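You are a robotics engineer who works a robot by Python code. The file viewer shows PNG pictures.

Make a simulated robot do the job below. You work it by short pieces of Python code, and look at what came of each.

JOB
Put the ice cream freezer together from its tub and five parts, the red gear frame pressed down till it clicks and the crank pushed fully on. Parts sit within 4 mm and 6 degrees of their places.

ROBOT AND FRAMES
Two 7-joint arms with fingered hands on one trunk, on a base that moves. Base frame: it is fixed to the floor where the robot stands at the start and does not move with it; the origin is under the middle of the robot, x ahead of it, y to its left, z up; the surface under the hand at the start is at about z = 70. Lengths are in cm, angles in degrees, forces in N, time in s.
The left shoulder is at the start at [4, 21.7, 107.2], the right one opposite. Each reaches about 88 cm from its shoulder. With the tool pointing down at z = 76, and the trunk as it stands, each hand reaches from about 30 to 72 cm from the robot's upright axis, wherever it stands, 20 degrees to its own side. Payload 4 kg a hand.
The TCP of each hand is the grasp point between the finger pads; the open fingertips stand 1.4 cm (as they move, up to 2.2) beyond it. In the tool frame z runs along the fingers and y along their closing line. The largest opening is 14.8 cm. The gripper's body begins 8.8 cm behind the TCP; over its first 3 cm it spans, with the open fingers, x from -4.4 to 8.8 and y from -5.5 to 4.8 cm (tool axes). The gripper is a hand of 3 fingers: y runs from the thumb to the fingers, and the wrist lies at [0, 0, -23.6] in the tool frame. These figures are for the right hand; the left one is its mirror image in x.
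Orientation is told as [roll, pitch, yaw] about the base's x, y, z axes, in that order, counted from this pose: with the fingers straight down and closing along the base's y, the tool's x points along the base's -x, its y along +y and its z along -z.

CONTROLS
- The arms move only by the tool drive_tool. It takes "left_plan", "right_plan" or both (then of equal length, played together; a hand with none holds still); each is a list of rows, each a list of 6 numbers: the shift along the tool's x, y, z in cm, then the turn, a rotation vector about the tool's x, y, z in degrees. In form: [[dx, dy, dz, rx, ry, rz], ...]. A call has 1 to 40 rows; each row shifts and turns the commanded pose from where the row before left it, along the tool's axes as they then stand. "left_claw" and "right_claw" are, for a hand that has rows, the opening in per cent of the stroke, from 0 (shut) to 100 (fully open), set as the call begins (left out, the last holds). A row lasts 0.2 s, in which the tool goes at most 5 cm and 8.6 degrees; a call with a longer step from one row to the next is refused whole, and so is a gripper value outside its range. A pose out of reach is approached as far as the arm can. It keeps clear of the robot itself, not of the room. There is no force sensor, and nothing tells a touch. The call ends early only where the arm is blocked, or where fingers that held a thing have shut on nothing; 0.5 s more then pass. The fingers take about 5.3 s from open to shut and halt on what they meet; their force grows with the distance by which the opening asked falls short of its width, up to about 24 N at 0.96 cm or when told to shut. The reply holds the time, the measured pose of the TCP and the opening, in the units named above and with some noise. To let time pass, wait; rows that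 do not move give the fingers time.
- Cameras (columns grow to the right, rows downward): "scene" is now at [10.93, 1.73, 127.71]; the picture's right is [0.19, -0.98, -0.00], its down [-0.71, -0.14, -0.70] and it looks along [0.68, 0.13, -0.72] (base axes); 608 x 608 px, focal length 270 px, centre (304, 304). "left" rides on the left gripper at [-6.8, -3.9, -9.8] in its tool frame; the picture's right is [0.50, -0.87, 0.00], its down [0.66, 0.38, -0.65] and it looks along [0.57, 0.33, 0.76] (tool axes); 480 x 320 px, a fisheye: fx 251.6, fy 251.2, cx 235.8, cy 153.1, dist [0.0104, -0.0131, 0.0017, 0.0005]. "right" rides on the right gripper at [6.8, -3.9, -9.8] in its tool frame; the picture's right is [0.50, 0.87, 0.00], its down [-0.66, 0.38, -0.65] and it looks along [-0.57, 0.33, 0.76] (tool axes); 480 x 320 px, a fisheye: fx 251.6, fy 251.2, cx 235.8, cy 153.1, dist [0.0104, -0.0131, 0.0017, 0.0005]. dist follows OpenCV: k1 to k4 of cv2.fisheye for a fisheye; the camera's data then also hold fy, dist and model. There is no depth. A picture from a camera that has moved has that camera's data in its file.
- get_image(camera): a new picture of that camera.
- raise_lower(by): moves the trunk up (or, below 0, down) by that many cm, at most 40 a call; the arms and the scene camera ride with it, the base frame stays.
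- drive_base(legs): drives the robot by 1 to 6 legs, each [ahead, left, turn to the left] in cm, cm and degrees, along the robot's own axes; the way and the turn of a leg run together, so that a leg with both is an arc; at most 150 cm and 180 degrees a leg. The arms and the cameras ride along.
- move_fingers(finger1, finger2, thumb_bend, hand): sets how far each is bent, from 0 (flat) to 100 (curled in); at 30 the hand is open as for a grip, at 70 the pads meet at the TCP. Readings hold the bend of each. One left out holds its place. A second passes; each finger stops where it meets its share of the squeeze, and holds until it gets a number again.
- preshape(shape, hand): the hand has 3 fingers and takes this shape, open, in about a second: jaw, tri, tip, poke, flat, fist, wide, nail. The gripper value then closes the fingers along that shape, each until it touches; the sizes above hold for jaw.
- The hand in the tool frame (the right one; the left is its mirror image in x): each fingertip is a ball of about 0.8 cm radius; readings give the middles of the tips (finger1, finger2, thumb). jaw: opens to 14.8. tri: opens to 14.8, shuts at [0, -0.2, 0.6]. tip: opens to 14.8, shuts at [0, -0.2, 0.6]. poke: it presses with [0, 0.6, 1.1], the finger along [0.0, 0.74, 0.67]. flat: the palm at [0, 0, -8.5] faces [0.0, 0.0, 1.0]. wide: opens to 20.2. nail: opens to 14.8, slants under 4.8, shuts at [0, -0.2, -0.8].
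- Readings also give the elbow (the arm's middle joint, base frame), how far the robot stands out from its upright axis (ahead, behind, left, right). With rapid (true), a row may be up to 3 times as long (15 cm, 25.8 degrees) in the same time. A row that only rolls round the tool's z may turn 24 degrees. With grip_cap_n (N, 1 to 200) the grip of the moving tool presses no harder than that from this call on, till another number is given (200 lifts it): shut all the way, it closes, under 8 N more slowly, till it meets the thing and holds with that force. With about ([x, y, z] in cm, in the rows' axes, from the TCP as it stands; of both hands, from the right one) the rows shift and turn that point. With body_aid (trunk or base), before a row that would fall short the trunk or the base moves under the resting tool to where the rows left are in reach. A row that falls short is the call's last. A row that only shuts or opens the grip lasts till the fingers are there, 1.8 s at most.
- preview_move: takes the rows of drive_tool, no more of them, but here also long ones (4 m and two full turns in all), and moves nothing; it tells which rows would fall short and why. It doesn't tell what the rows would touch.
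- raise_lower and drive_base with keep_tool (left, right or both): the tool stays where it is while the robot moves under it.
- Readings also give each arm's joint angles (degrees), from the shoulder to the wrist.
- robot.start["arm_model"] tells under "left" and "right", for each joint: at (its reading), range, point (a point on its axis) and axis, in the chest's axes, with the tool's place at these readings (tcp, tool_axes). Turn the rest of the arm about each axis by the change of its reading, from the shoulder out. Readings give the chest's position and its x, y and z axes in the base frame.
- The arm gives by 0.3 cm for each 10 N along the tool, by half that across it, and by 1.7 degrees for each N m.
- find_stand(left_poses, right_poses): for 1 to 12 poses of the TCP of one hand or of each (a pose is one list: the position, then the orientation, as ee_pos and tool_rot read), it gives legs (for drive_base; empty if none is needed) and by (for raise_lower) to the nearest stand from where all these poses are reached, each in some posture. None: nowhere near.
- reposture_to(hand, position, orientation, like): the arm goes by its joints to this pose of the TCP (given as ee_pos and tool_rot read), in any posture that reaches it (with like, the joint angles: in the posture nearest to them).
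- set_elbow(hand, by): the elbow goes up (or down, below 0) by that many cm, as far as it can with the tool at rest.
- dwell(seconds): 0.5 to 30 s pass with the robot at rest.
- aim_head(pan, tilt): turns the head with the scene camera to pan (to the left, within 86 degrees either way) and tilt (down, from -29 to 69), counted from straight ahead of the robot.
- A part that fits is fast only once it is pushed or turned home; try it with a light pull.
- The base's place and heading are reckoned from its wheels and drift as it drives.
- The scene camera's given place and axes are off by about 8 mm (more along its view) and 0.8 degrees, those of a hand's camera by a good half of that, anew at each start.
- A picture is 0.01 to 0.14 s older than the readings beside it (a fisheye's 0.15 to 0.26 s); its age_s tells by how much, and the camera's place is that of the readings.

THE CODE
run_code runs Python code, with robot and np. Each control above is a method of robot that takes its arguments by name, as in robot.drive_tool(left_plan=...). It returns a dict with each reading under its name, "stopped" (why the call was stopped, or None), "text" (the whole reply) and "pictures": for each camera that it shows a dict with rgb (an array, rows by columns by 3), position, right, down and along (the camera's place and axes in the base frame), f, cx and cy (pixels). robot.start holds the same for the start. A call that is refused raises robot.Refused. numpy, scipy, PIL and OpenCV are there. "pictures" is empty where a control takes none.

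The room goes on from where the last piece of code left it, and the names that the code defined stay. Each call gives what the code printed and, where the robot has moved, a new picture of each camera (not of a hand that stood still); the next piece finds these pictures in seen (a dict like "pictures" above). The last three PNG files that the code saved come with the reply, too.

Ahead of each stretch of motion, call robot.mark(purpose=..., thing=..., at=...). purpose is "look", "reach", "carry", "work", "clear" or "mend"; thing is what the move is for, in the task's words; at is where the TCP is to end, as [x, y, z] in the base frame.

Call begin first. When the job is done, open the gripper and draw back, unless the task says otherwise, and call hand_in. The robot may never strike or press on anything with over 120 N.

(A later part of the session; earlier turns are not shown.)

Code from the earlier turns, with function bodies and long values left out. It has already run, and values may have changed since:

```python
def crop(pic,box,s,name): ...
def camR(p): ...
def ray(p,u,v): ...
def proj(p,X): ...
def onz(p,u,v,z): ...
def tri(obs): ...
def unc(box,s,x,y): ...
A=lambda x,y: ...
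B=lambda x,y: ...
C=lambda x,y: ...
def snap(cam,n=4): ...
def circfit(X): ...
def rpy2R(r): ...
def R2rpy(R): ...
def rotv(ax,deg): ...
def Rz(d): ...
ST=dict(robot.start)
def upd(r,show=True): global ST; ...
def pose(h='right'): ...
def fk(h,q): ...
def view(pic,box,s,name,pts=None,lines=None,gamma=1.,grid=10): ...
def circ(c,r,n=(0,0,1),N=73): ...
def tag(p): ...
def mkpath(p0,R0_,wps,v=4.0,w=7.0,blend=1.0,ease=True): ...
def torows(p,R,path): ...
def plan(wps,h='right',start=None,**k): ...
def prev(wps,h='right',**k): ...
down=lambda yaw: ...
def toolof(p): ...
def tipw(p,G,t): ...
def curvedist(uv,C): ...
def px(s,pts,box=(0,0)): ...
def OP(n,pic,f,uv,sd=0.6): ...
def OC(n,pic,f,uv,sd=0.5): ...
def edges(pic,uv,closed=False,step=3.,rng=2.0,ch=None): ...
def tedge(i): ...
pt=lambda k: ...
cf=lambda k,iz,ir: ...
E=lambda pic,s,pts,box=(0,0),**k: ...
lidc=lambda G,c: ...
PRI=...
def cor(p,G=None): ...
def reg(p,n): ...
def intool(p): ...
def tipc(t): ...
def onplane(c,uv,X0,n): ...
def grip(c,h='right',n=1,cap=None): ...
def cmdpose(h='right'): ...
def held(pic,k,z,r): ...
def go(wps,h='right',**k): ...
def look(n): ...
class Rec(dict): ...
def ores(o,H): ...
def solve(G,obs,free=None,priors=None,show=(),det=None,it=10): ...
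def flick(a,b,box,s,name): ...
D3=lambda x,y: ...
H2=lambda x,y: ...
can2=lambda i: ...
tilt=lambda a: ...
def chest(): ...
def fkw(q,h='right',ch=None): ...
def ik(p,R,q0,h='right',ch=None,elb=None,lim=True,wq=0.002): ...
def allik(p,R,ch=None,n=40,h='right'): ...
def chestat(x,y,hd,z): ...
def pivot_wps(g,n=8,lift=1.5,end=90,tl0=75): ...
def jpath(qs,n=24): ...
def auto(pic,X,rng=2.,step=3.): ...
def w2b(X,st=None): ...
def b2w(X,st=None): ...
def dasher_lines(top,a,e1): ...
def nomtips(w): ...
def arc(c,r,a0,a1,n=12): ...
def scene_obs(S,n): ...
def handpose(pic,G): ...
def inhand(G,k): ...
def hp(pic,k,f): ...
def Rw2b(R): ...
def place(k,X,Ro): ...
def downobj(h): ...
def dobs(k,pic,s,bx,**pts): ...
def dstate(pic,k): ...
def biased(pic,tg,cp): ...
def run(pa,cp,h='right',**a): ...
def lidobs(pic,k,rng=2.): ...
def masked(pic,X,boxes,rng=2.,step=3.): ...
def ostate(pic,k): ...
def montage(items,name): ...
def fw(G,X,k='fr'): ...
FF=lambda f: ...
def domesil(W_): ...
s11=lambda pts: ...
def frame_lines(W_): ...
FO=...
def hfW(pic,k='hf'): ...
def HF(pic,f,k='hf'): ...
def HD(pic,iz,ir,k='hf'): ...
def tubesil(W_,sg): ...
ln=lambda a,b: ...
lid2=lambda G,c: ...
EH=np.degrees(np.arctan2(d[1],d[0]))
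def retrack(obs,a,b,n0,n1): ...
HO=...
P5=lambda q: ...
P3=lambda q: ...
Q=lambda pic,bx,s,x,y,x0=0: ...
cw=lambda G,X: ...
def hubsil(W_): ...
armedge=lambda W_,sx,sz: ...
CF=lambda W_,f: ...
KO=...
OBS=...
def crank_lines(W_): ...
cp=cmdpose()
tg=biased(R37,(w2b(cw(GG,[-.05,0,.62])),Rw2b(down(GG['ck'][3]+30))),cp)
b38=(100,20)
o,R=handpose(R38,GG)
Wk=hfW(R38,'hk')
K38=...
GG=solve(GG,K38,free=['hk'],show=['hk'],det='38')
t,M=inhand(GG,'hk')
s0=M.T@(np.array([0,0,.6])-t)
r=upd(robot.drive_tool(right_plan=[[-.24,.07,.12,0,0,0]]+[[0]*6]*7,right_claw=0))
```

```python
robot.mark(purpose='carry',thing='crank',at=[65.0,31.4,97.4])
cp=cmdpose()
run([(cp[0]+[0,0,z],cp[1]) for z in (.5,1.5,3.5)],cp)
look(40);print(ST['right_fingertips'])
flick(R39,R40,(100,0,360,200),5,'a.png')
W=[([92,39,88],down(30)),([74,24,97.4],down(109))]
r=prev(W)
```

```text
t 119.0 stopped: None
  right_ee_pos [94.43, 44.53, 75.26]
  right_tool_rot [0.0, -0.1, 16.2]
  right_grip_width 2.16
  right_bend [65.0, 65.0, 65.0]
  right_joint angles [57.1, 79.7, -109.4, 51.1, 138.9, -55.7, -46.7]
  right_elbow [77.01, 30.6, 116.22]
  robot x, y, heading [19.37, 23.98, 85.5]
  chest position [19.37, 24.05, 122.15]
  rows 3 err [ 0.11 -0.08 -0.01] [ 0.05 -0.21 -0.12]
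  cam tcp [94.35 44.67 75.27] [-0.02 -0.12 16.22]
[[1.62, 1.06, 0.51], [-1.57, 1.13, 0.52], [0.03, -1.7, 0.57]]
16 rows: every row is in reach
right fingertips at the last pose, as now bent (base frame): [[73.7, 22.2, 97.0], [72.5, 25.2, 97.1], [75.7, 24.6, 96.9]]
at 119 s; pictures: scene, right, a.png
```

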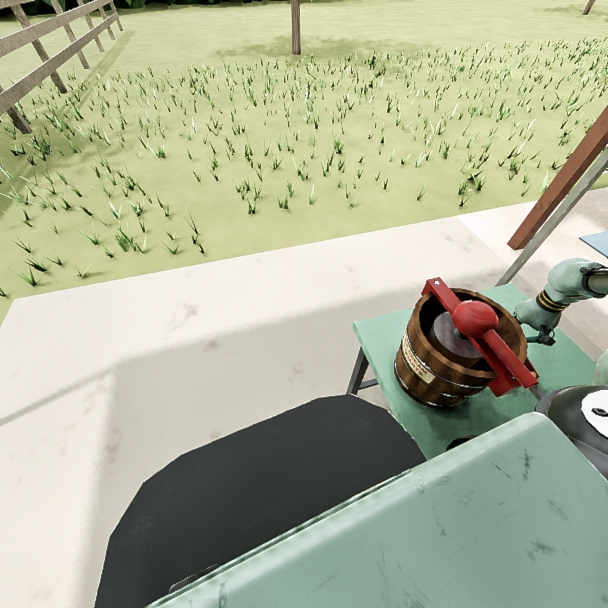

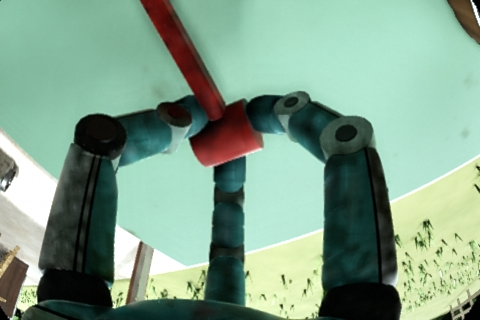

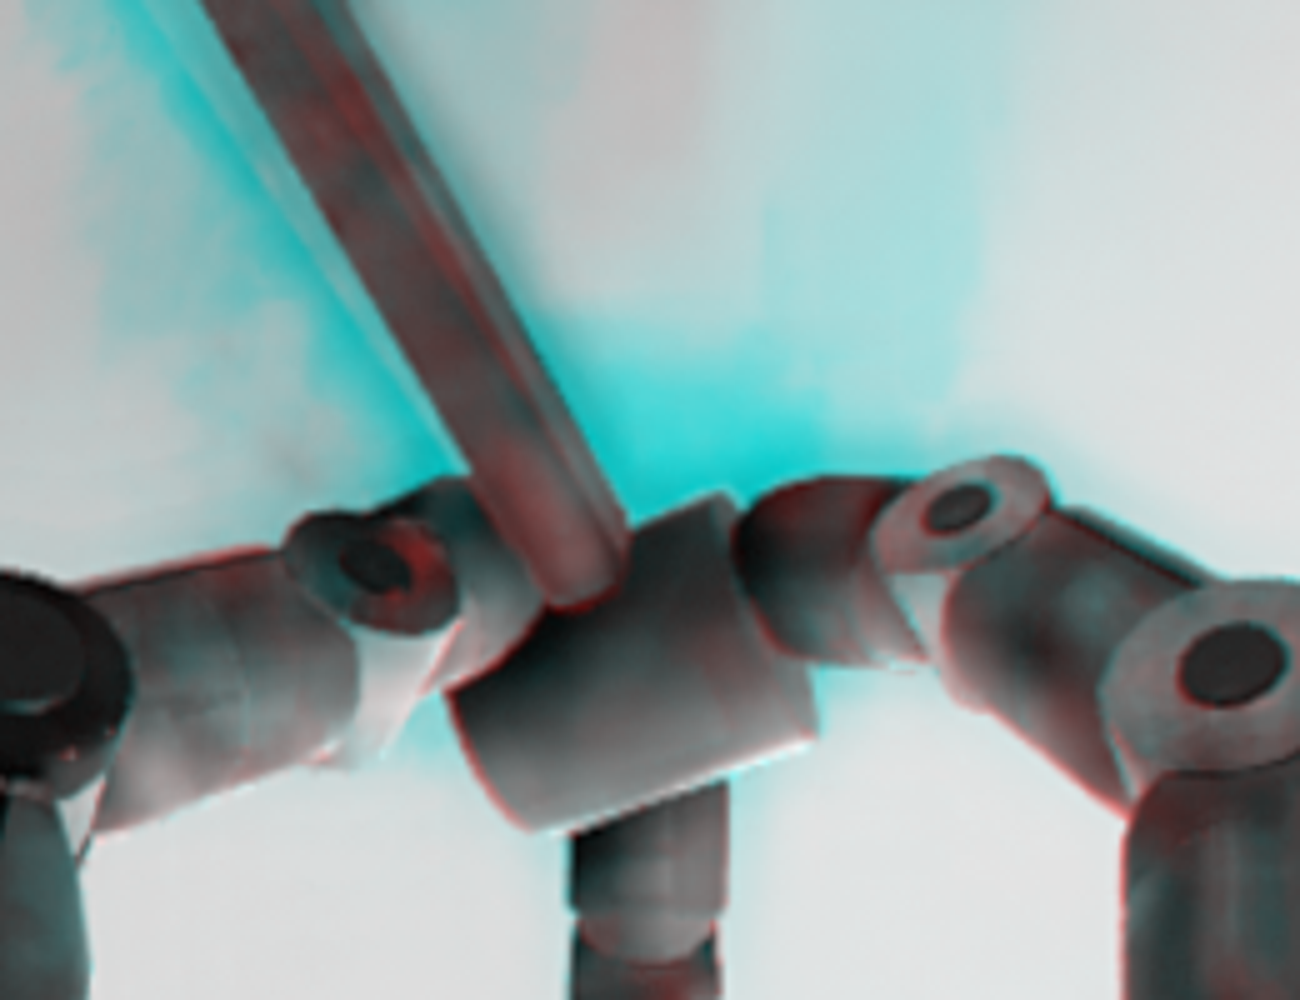

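```python
go(W,v=3.5,w=6.5)
upd(robot.drive_base(legs=[[0,0,-44]],keep_tool='right'))
STAND=5;GG['odo5']=GG['odo4'].copy();PRI['odo5']=(GG['odo4'].copy(),np.array([.7,.7,1.]))
look(41);print(ST['right_fingertips'])
GG['fr2']=np.array([68.2,47.76,94.8,EH]);fw2=lambda G,X:fw(G,X,'fr2')
view(cor(R41),(0,0,480,320),3,'a.png',gamma=.8,lines=frame_lines(fw2))
view(cor(S41),(200,220,400,380),7,'b.png',gamma=.7,lines=frame_lines(fw2))
flick(R40,R41,(100,0,360,200),4,'c.png')
```

```text
t 123.3 stopped: None
  right_ee_pos [73.98, 24.08, 97.49]
  right_tool_rot [0.5, 0.0, 109.0]
  right_grip_width 2.21
  right_bend [65.0, 65.0, 65.0]
  right_joint angles [74.4, 140.6, -92.4, 131.2, 116.7, -86.7, -98.0]
  right_elbow [64.91, -0.88, 128.89]
  robot x, y, heading [19.37, 23.99, 85.5]
  chest position [19.39, 23.95, 122.25]
  rows 18 err [-0.02  0.08  0.09] [-0.16  0.47  0.  ]
t 129.8 stopped: None
  right_ee_pos [74.09, 24.26, 97.4]
  right_tool_rot [0.1, -0.1, 109.1]
  right_grip_width 2.26
  right_bend [65.0, 65.0, 64.0]
  right_joint angles [72.1, 68.2, -69.4, 116.6, 126.1, -118.8, -70.1]
  right_elbow [70.39, -3.3, 118.17]
  robot x, y, heading [19.06, 23.93, 41.9]
  chest position [19.49, 24.12, 122.11]
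  cam tcp [74.13 24.24 97.41] [  0.1   -0.12 109.18]
[[1.65, 0.92, 0.54], [-1.65, 0.91, 0.36], [-0.01, -1.76, 0.6]]
at 130 s; pictures: scene, right, left, a.png, b.png, c.png
```

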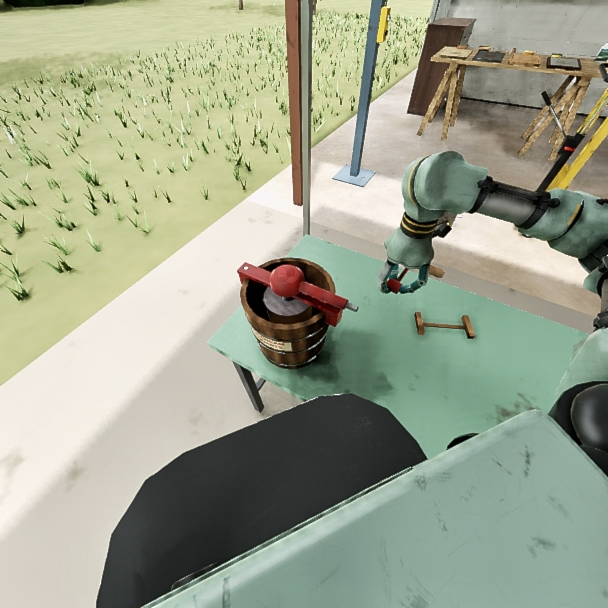

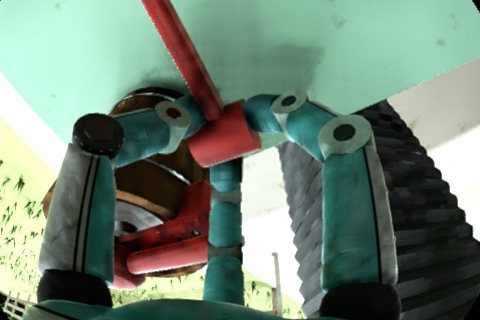

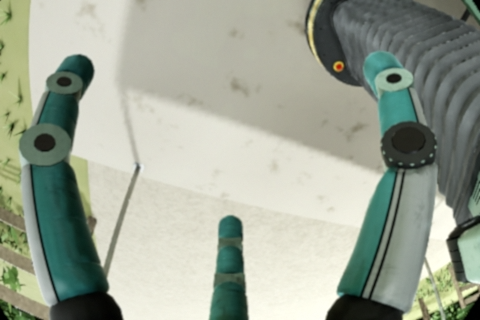

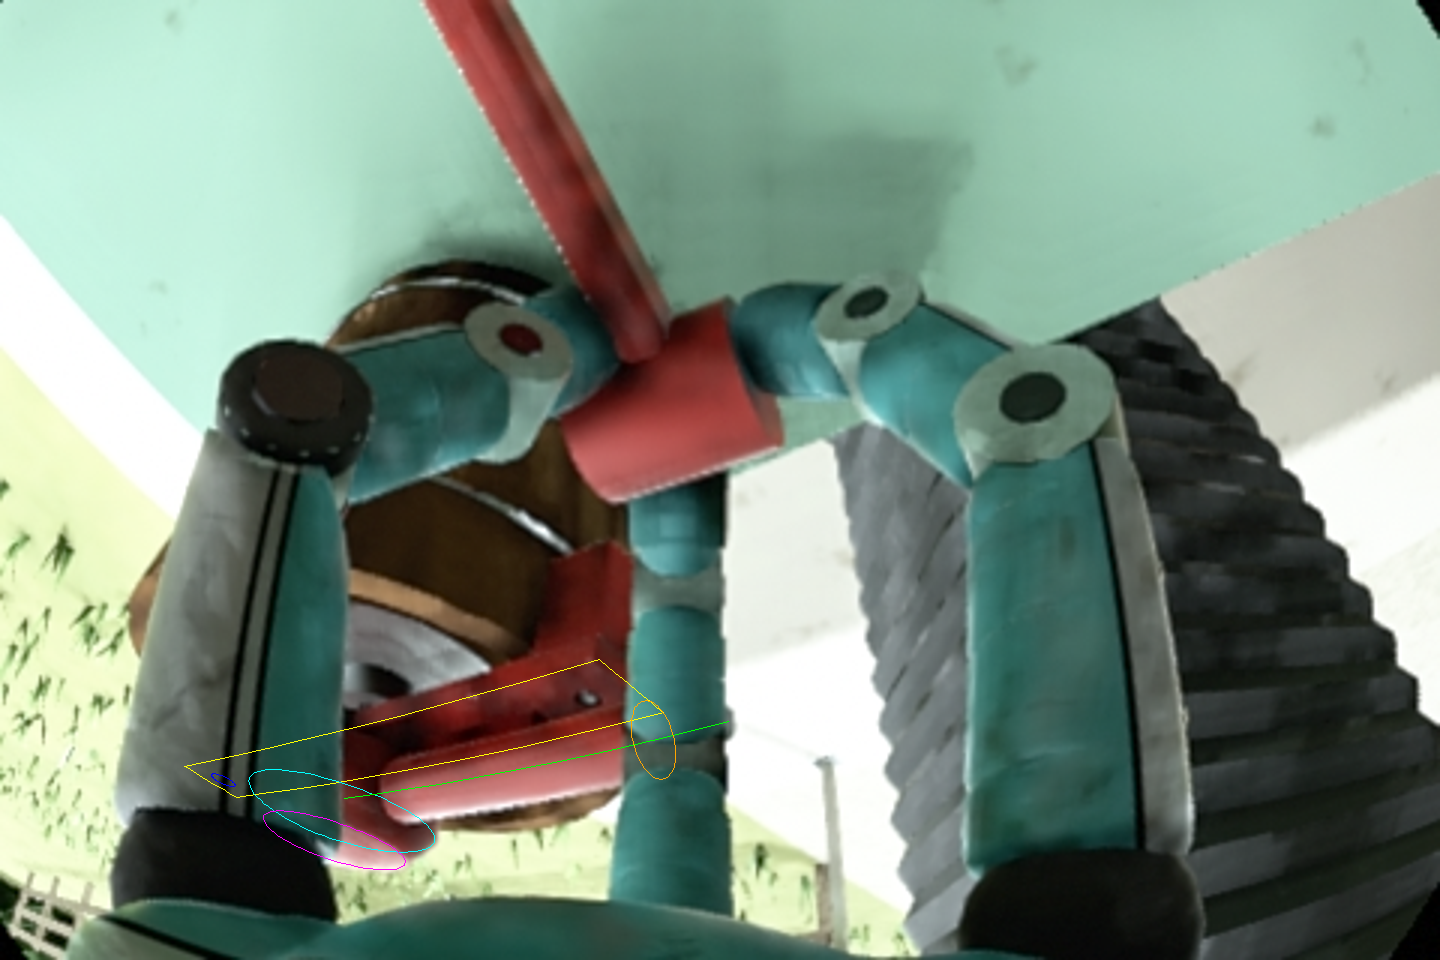

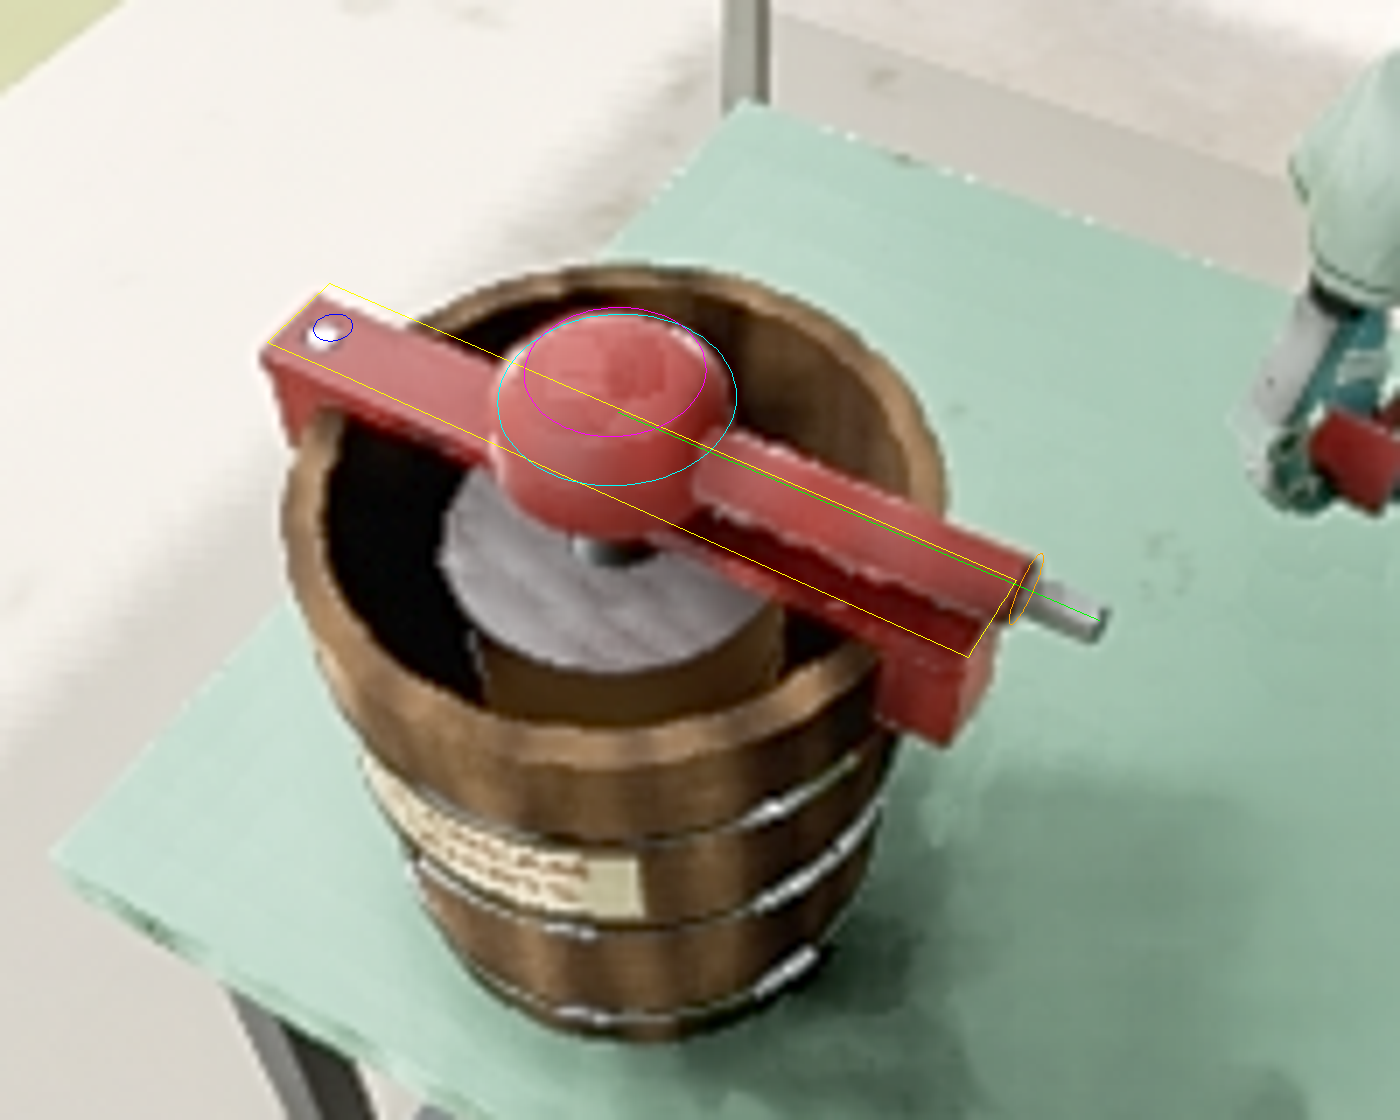

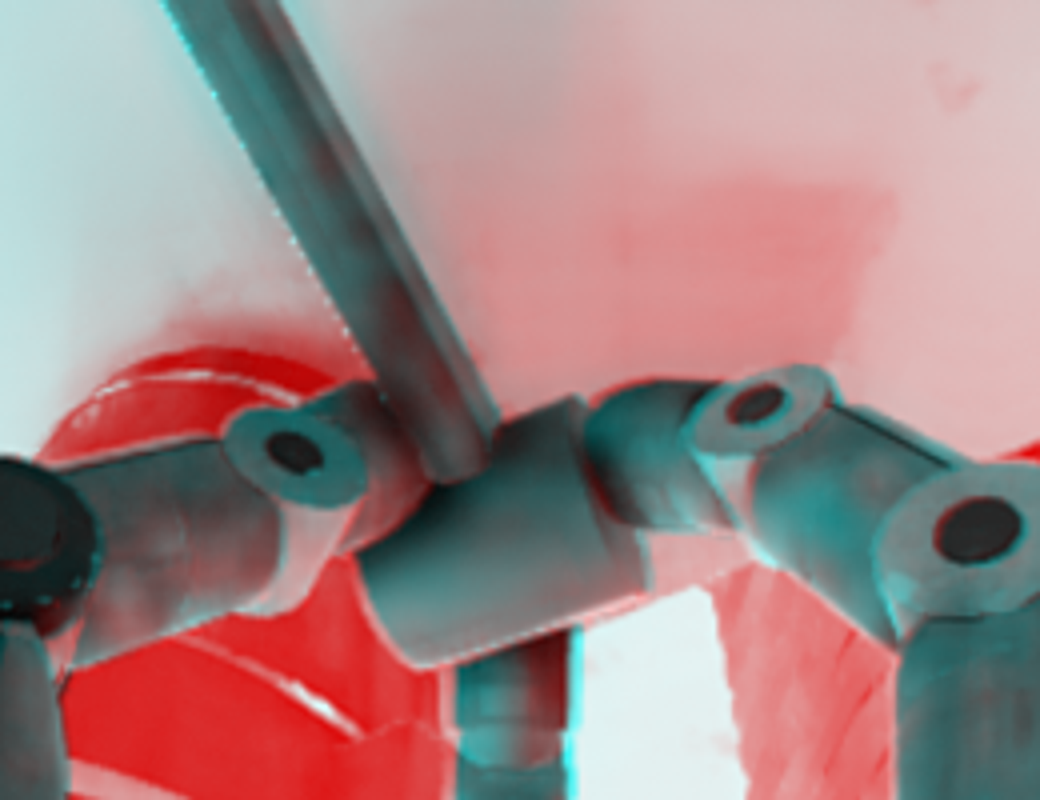

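```python
Wk=hfW(R41,'hk')
view(cor(S41),(372,245,457,305),15,'a.png',gamma=.7)
view(cor(S41),(372,245,457,305),15,'b.png',gamma=.7,lines=crank_lines(Wk))
view(cor(R41),(125,0,285,180),7,'c.png',gamma=.8)
```

```text
at 130 s; pictures: a.png, b.png, c.png
```

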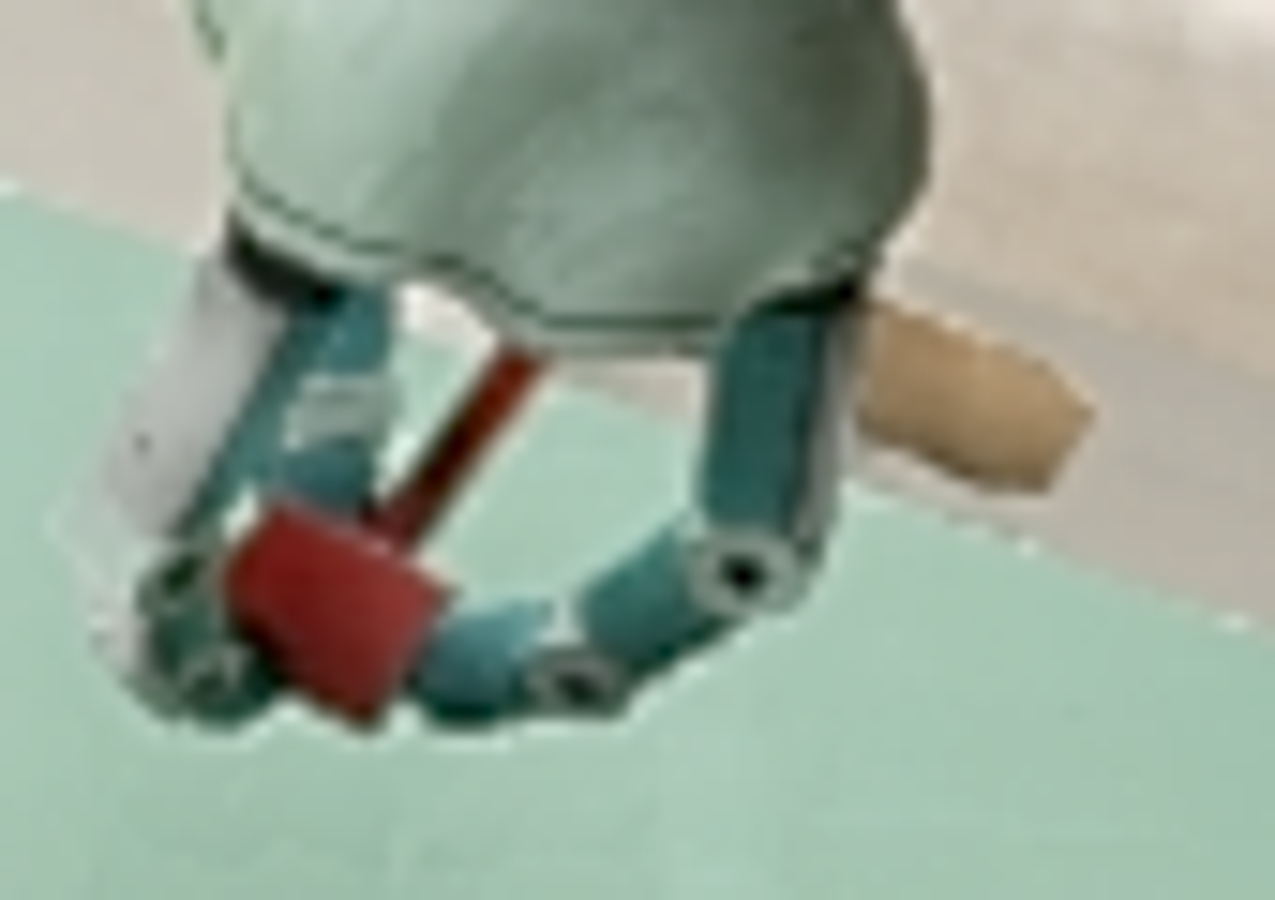

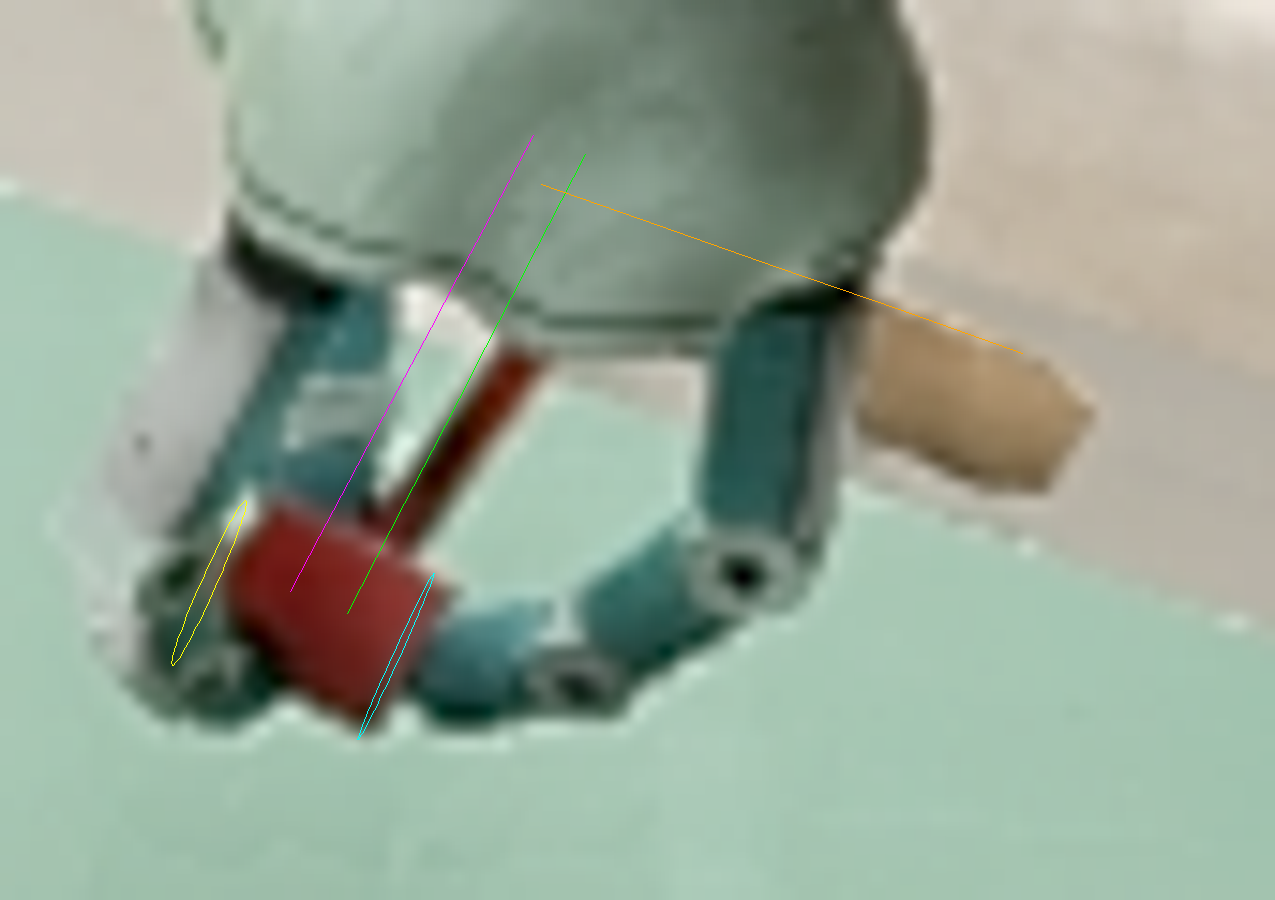

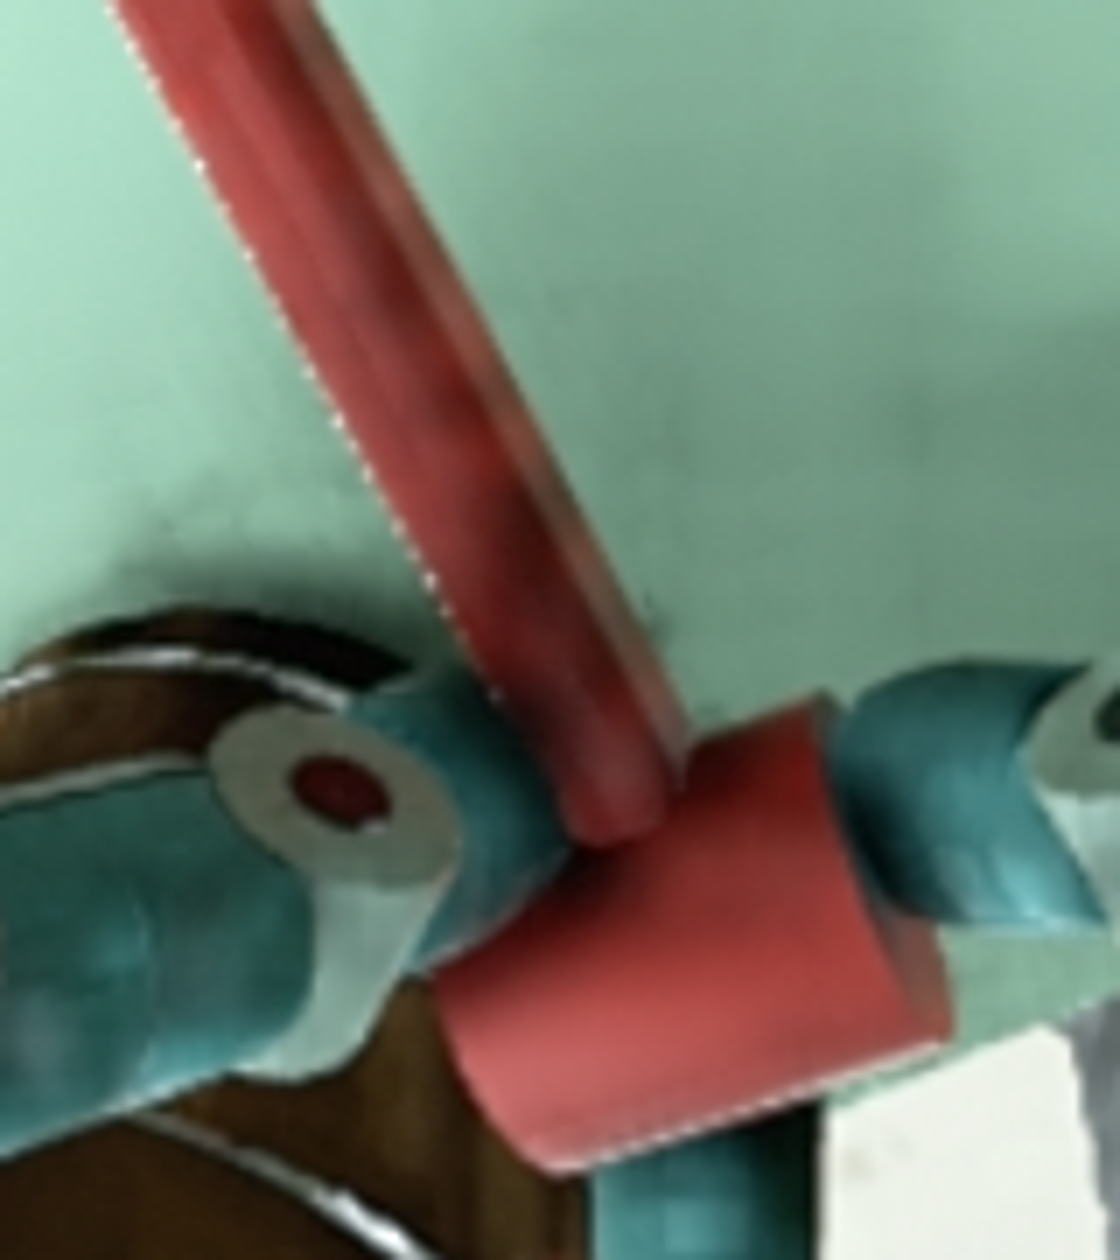

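```python
b41=(125,0);s41=(372,245);z41=(200,220)
GG['hk2']=GG['hk'].copy();PRI['hk2']=(np.array([0,0,.5,0,0,-148]),np.array([1,1,.3,10,10,10]));Wk=hfW(R41,'hk2')
K41=[OC('k hub R41',R41,hubsil(Wk),np.r_[E(R41,7,[(436,1000),(460,1065),(495,1125),(535,1167)],b41,rng=1.5,step=1.5),E(R41,7,[(570,1175),(750,1120),(935,1054)],b41,rng=1.,step=1.5),E(R41,7,[(953,1020),(950,975),(938,935)],b41,rng=1.5,step=1.5),E(R41,7,[(805,697),(700,738)],b41,rng=1.5,step=1.5)],.35),
 OC('k back R41',R41,CF(Wk,lambda m:circ([-m[2],0,0],m[0],[1,0,0])),np.r_[E(R41,7,[(813,715),(822,770)],b41,rng=1.5,step=1.5),E(R41,7,[(868,910),(890,970),(915,1020)],b41,rng=1.5,step=1.5)]),
 OC('k armF R41',R41,armedge(Wk,1,1),E(R41,7,[(110,10),(290,345),(460,645)],b41,rng=1.5)),OC('k armBb R41',R41,armedge(Wk,-1,-1),E(R41,7,[(322,10),(520,380),(682,722)],b41,rng=1.5)),
 OC('k armB R41',R41,armedge(Wk,-1,1),E(R41,7,[(268,10),(480,395),(665,745)],b41,rng=1.2),1),
 OC('k hub S41',S41,hubsil(Wk),px(15,[(280,502),(340,520),(425,565),(440,620),(400,680),(345,718),(300,695),(245,540)],s41),.5),
 OC('k arm S41',S41,armedge(Wk,0,0),px(15,[(398,522),(460,443),(522,362)],s41),.4),OP('k end S41',S41,CF(Wk,lambda m:[-m[6],-m[5],0]),px(15,[(1070,448)],s41),.6)]
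F2=lambda f:(lambda G,c:fw2(G,f(G['fm'])))
D2=lambda iz,ir:(lambda G,c:fw2(G,circ([0,0,G['dome'][iz]],G['dome'][ir])))
GO=[dict(n='fr2 link',k='f',pic=R35,f=lambda G,c:(fw2(G,[[-G['fm'][0],0,0],[G['fm'][0],0,0]])-[G['pinL'],G['pinR']])[:,:2].ravel(),w=10),
 OP('g fh R35',R35,F2(lambda m:[-m[0],0,0]),px(3,[(786,513)])),OP('g c1 R35',R35,F2(lambda m:[-m[1],m[2],0]),px(3,[(750,549)])),OP('g c2 R35',R35,F2(lambda m:[-m[1],-m[2],0]),px(3,[(840,534)])),
 OC('g ring1 R35',R35,D2(1,0),np.r_[E(R35,3,[(570,135),(543,185),(535,245),(550,300),(580,340)]),E(R35,3,[(835,150),(858,210),(856,265),(830,320)])]),
 OC('g ring2 R35',R35,D2(3,2),E(R35,3,[(568,240),(585,190),(630,152),(695,138),(760,152),(808,192)],rng=1.5)),
 OC('tubo R35',R35,cf('tub',2,3),np.r_[E(R35,3,[(345,60),(333,130),(336,190)]),E(R35,3,[(395,335),(470,408),(570,458),(700,477)]),E(R35,3,[(845,455),(930,410),(1010,330)]),E(R35,3,[(1076,190),(1073,90),(1050,8)])],.8),
 OP('g fh S41',S41,F2(lambda m:[-m[0],0,0]),px(7,[(323,336)],z41)),OP('g c1 S41',S41,F2(lambda m:[-m[1],m[2],0]),px(7,[(321,291)],z41)),OP('g c2 S41',S41,F2(lambda m:[-m[1],-m[2],0]),px(7,[(259,353)],z41)),
 OP('g tip S41',S41,F2(lambda m:[m[5],0,m[3]]),px(7,[(1102,623)],z41),.8),OP('g tube S41',S41,F2(lambda m:[m[4],0,m[3]]),px(7,[(1025,591)],z41),1),
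 OC('g tubeL S41',S41,tubesil(fw2,-1),E(S41,7,[(950,520),(1025,551)],z41,rng=1.2,step=1.5)),
 OP('g pinR R41',R41,F2(lambda m:[m[0],0,0]),px(3,[(587,698)]),1),
 OC('g tube R41',R41,tubesil(fw2,1),E(R41,3,[(420,822),(520,805),(610,785)],rng=1.5),1),
 OC('tubi S41',S41,cf('tub',2,4),E(S41,7,[(338,450),(326,520),(355,610),(440,685),(560,724),(680,722),(790,690)],z41)),
 OC('tubo S41',S41,cf('tub',2,3),E(S41,7,[(440,308),(520,275),(630,261),(750,283),(860,348),(925,430),(946,495)],z41)),
 OC('lid2 S41',S41,lid2,E(S41,7,[(465,475),(441,545),(465,615),(535,662),(620,674),(710,655),(765,610)],z41,rng=1.5)),
 OC('t S41 far',S41,tedge(2),np.r_[E(S41,7,[(790,114),(1030,197),(1270,282)],z41),edges(S41,[(450,286),(580,332)])],1),
 OC('t R41 near',R41,tedge(0),E(R41,3,[(1065,338),(1250,255),(1432,174)]),1),OC('t R41 left',R41,tedge(1),E(R41,3,[(5,222),(100,325),(195,423)]),1)]
GG=solve(GG,OBS+FO+HO+KO+K38+K41+GO,show=['hk2','cm','fr2','fm','odo5','d_R41','hc'],det='41|35')
X,M=ostate(R41,'hk2');print('axis',M[:,0],'arm',M[:,1])
```

```text
hk2 [  -0.07    0.07    0.37   -4.34   -4.29 -144.25] +- [0.05 0.03 0.08 0.77 0.48 0.31]
cm [ 1.34  1.62  1.34  0.44  0.45 11.54  7.86] +- [0.01 0.02 0.01 0.01 0.02 0.11 0.11]
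fr2 [  68.15   47.74   94.81 -100.66] +- [0.05 0.06 0.08 0.18]
fm [12.37 13.94  1.78  2.02 14.92 17.37  1.19  0.5   0.96] +- [0.03 0.05 0.01 0.06 0.13 0.1  0.01 1.   0.08]
odo5 [-0.01 -0.05 -0.24] +- [0.13 0.13 0.18]
d_R41 [-0.04 -0.    0.02  0.02  0.01  0.02] +- [0.07 0.06 0.05 0.08 0.09 0.09]
hc [ 0.51  0.35  0.3  -0.31 -0.07 -0.54] +- [0.02 0.04 0.06 0.06 0.06 0.06]
   k hub R41        n=64 mean 0.04 rms 0.19 
   k back R41       n=15 mean -0.17 rms 0.45 
   k armF R41       n=20 mean -0.16 rms 0.38 
   k armBb R41      n=38 mean 0.18 rms 0.30 
   k armB R41       n=39 mean 0.24 rms 0.29 
   k hub S41        n=8 mean -0.37 rms 0.44 
   k arm S41        n=3 mean -0.01 rms 0.10 
   k end S41        n=2 mean 0.17 rms 0.35 [-0.13  0.48]
   g fh R35         n=2 mean 0.19 rms 0.20 [0.15 0.24]
   g c1 R35         n=2 mean -0.12 rms 0.43 [-0.53  0.29]
   g c2 R35         n=2 mean -0.04 rms 0.04 [-0.05 -0.04]
   g ring1 R35      n=40 mean -0.27 rms 0.48 
   g ring2 R35      n=34 mean -0.04 rms 0.23 
   tubo R35         n=92 mean 0.07 rms 0.43 
   g fh S41         n=2 mean -0.01 rms 0.01 [-0.02  0.01]
   g c1 S41         n=2 mean -0.10 rms 0.26 [-0.34  0.14]
   g c2 S41         n=2 mean -0.25 rms 0.25 [-0.24 -0.26]
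   g tip S41        n=2 mean -0.30 rms 0.76 [-1.    0.39]
   g tube S41       n=2 mean -0.05 rms 0.53 [-0.58  0.48]
   g tubeL S41      n=7 mean -0.19 rms 0.20 
   g pinR R41       n=2 mean 0.85 rms 0.85 [0.96 0.74]
   g tube R41       n=21 mean -0.01 rms 0.19 
   tubi S41         n=30 mean -0.01 rms 0.18 
   tubo S41         n=29 mean -0.08 rms 0.16 
   lid2 S41         n=22 mean -0.05 rms 0.16 
   t S41 far        n=62 mean 0.22 rms 0.36 
   t R41 near       n=44 mean -0.04 rms 0.34 
   t R41 left       n=30 mean -0.09 rms 0.11 
hk2 at [74.05 24.1  97.07] rpy [  -6.2     1.01 -106.83]
axis [0.29 0.96 0.02] arm [ 0.95 -0.29 -0.11]
at 130 s; pictures: none, as the robot has not moved
```

```python
def ktarget(k,x):return place(k,fw2(GG,[x,0,GG['fm'][3]]),downobj(GG['fr2'][3]+180))
tg=ktarget('hk2',20.0);t2=ktarget('hk2',22.5);print(tg[0],R2rpy(tg[1]))
r=prev([t2,tg,ktarget('hk2',16)])
if 'every row' in r['text']:
    go([t2,tg],v=2.2)
    look(42);ostate(R42,'hk2');print(fw2(GG,[20,0,GG['fm'][3]]))
    def shaft_lines():
        m=GG['fm'];h=m[7];L=[np.array([[m[5],a*h,m[3]+b*h] for a,b in [(1,1),(1,-1),(-1,-1),(-1,1),(1,1)]]),circ([m[4],0,m[3]],m[6],[1,0,0])]
        L+=[np.linspace([m[4],a*h,m[3]+b*h],[m[5],a*h,m[3]+b*h],4) for a,b in [(1,1),(1,-1),(-1,-1),(-1,1)]]
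        return [fw2(GG,x) for x in L]
    view(cor(R42),(90,0,290,220),6,'a.png',gamma=.7,lines=shaft_lines()+crank_lines(hfW(R42,'hk2')))
    view(cor(R42),(105,120,225,210),10,'c.png',gamma=.6)
    view(cor(S42),(320,270,430,340),12,'b.png',gamma=.7)
```

```text
[64.44 28.21 97.2 ] [ -4.35   4.29 115.16]
6 rows: every row is in reach
right fingertips at the last pose, as now bent (base frame): [[65.1, 30.2, 96.7], [63.6, 33.2, 96.6], [66.8, 32.8, 96.7]]
t 131.9 stopped: None
  right_ee_pos [64.54, 28.06, 97.22]
  right_tool_rot [-4.1, 4.0, 115.2]
  right_grip_width 2.28
  right_bend [65.0, 65.0, 64.0]
  right_joint angles [78.3, 58.1, -78.3, 134.9, 126.0, -124.0, -44.6]
  right_elbow [72.28, 2.83, 118.26]
  robot x, y, heading [19.06, 23.92, 41.9]
  chest position [19.47, 24.13, 122.11]
  rows 7 err [ 0.1  -0.15  0.02] [0.16 0.35 0.02]
  cam tcp [64.61 28.15 97.24] [ -4.09   3.9  114.97]
hk2 at [64.62 28.03 96.87] rpy [  -0.43    0.17 -100.87]
[64.45 28.08 96.83]
at 132 s; pictures: scene, right, a.png, c.png, b.png
```

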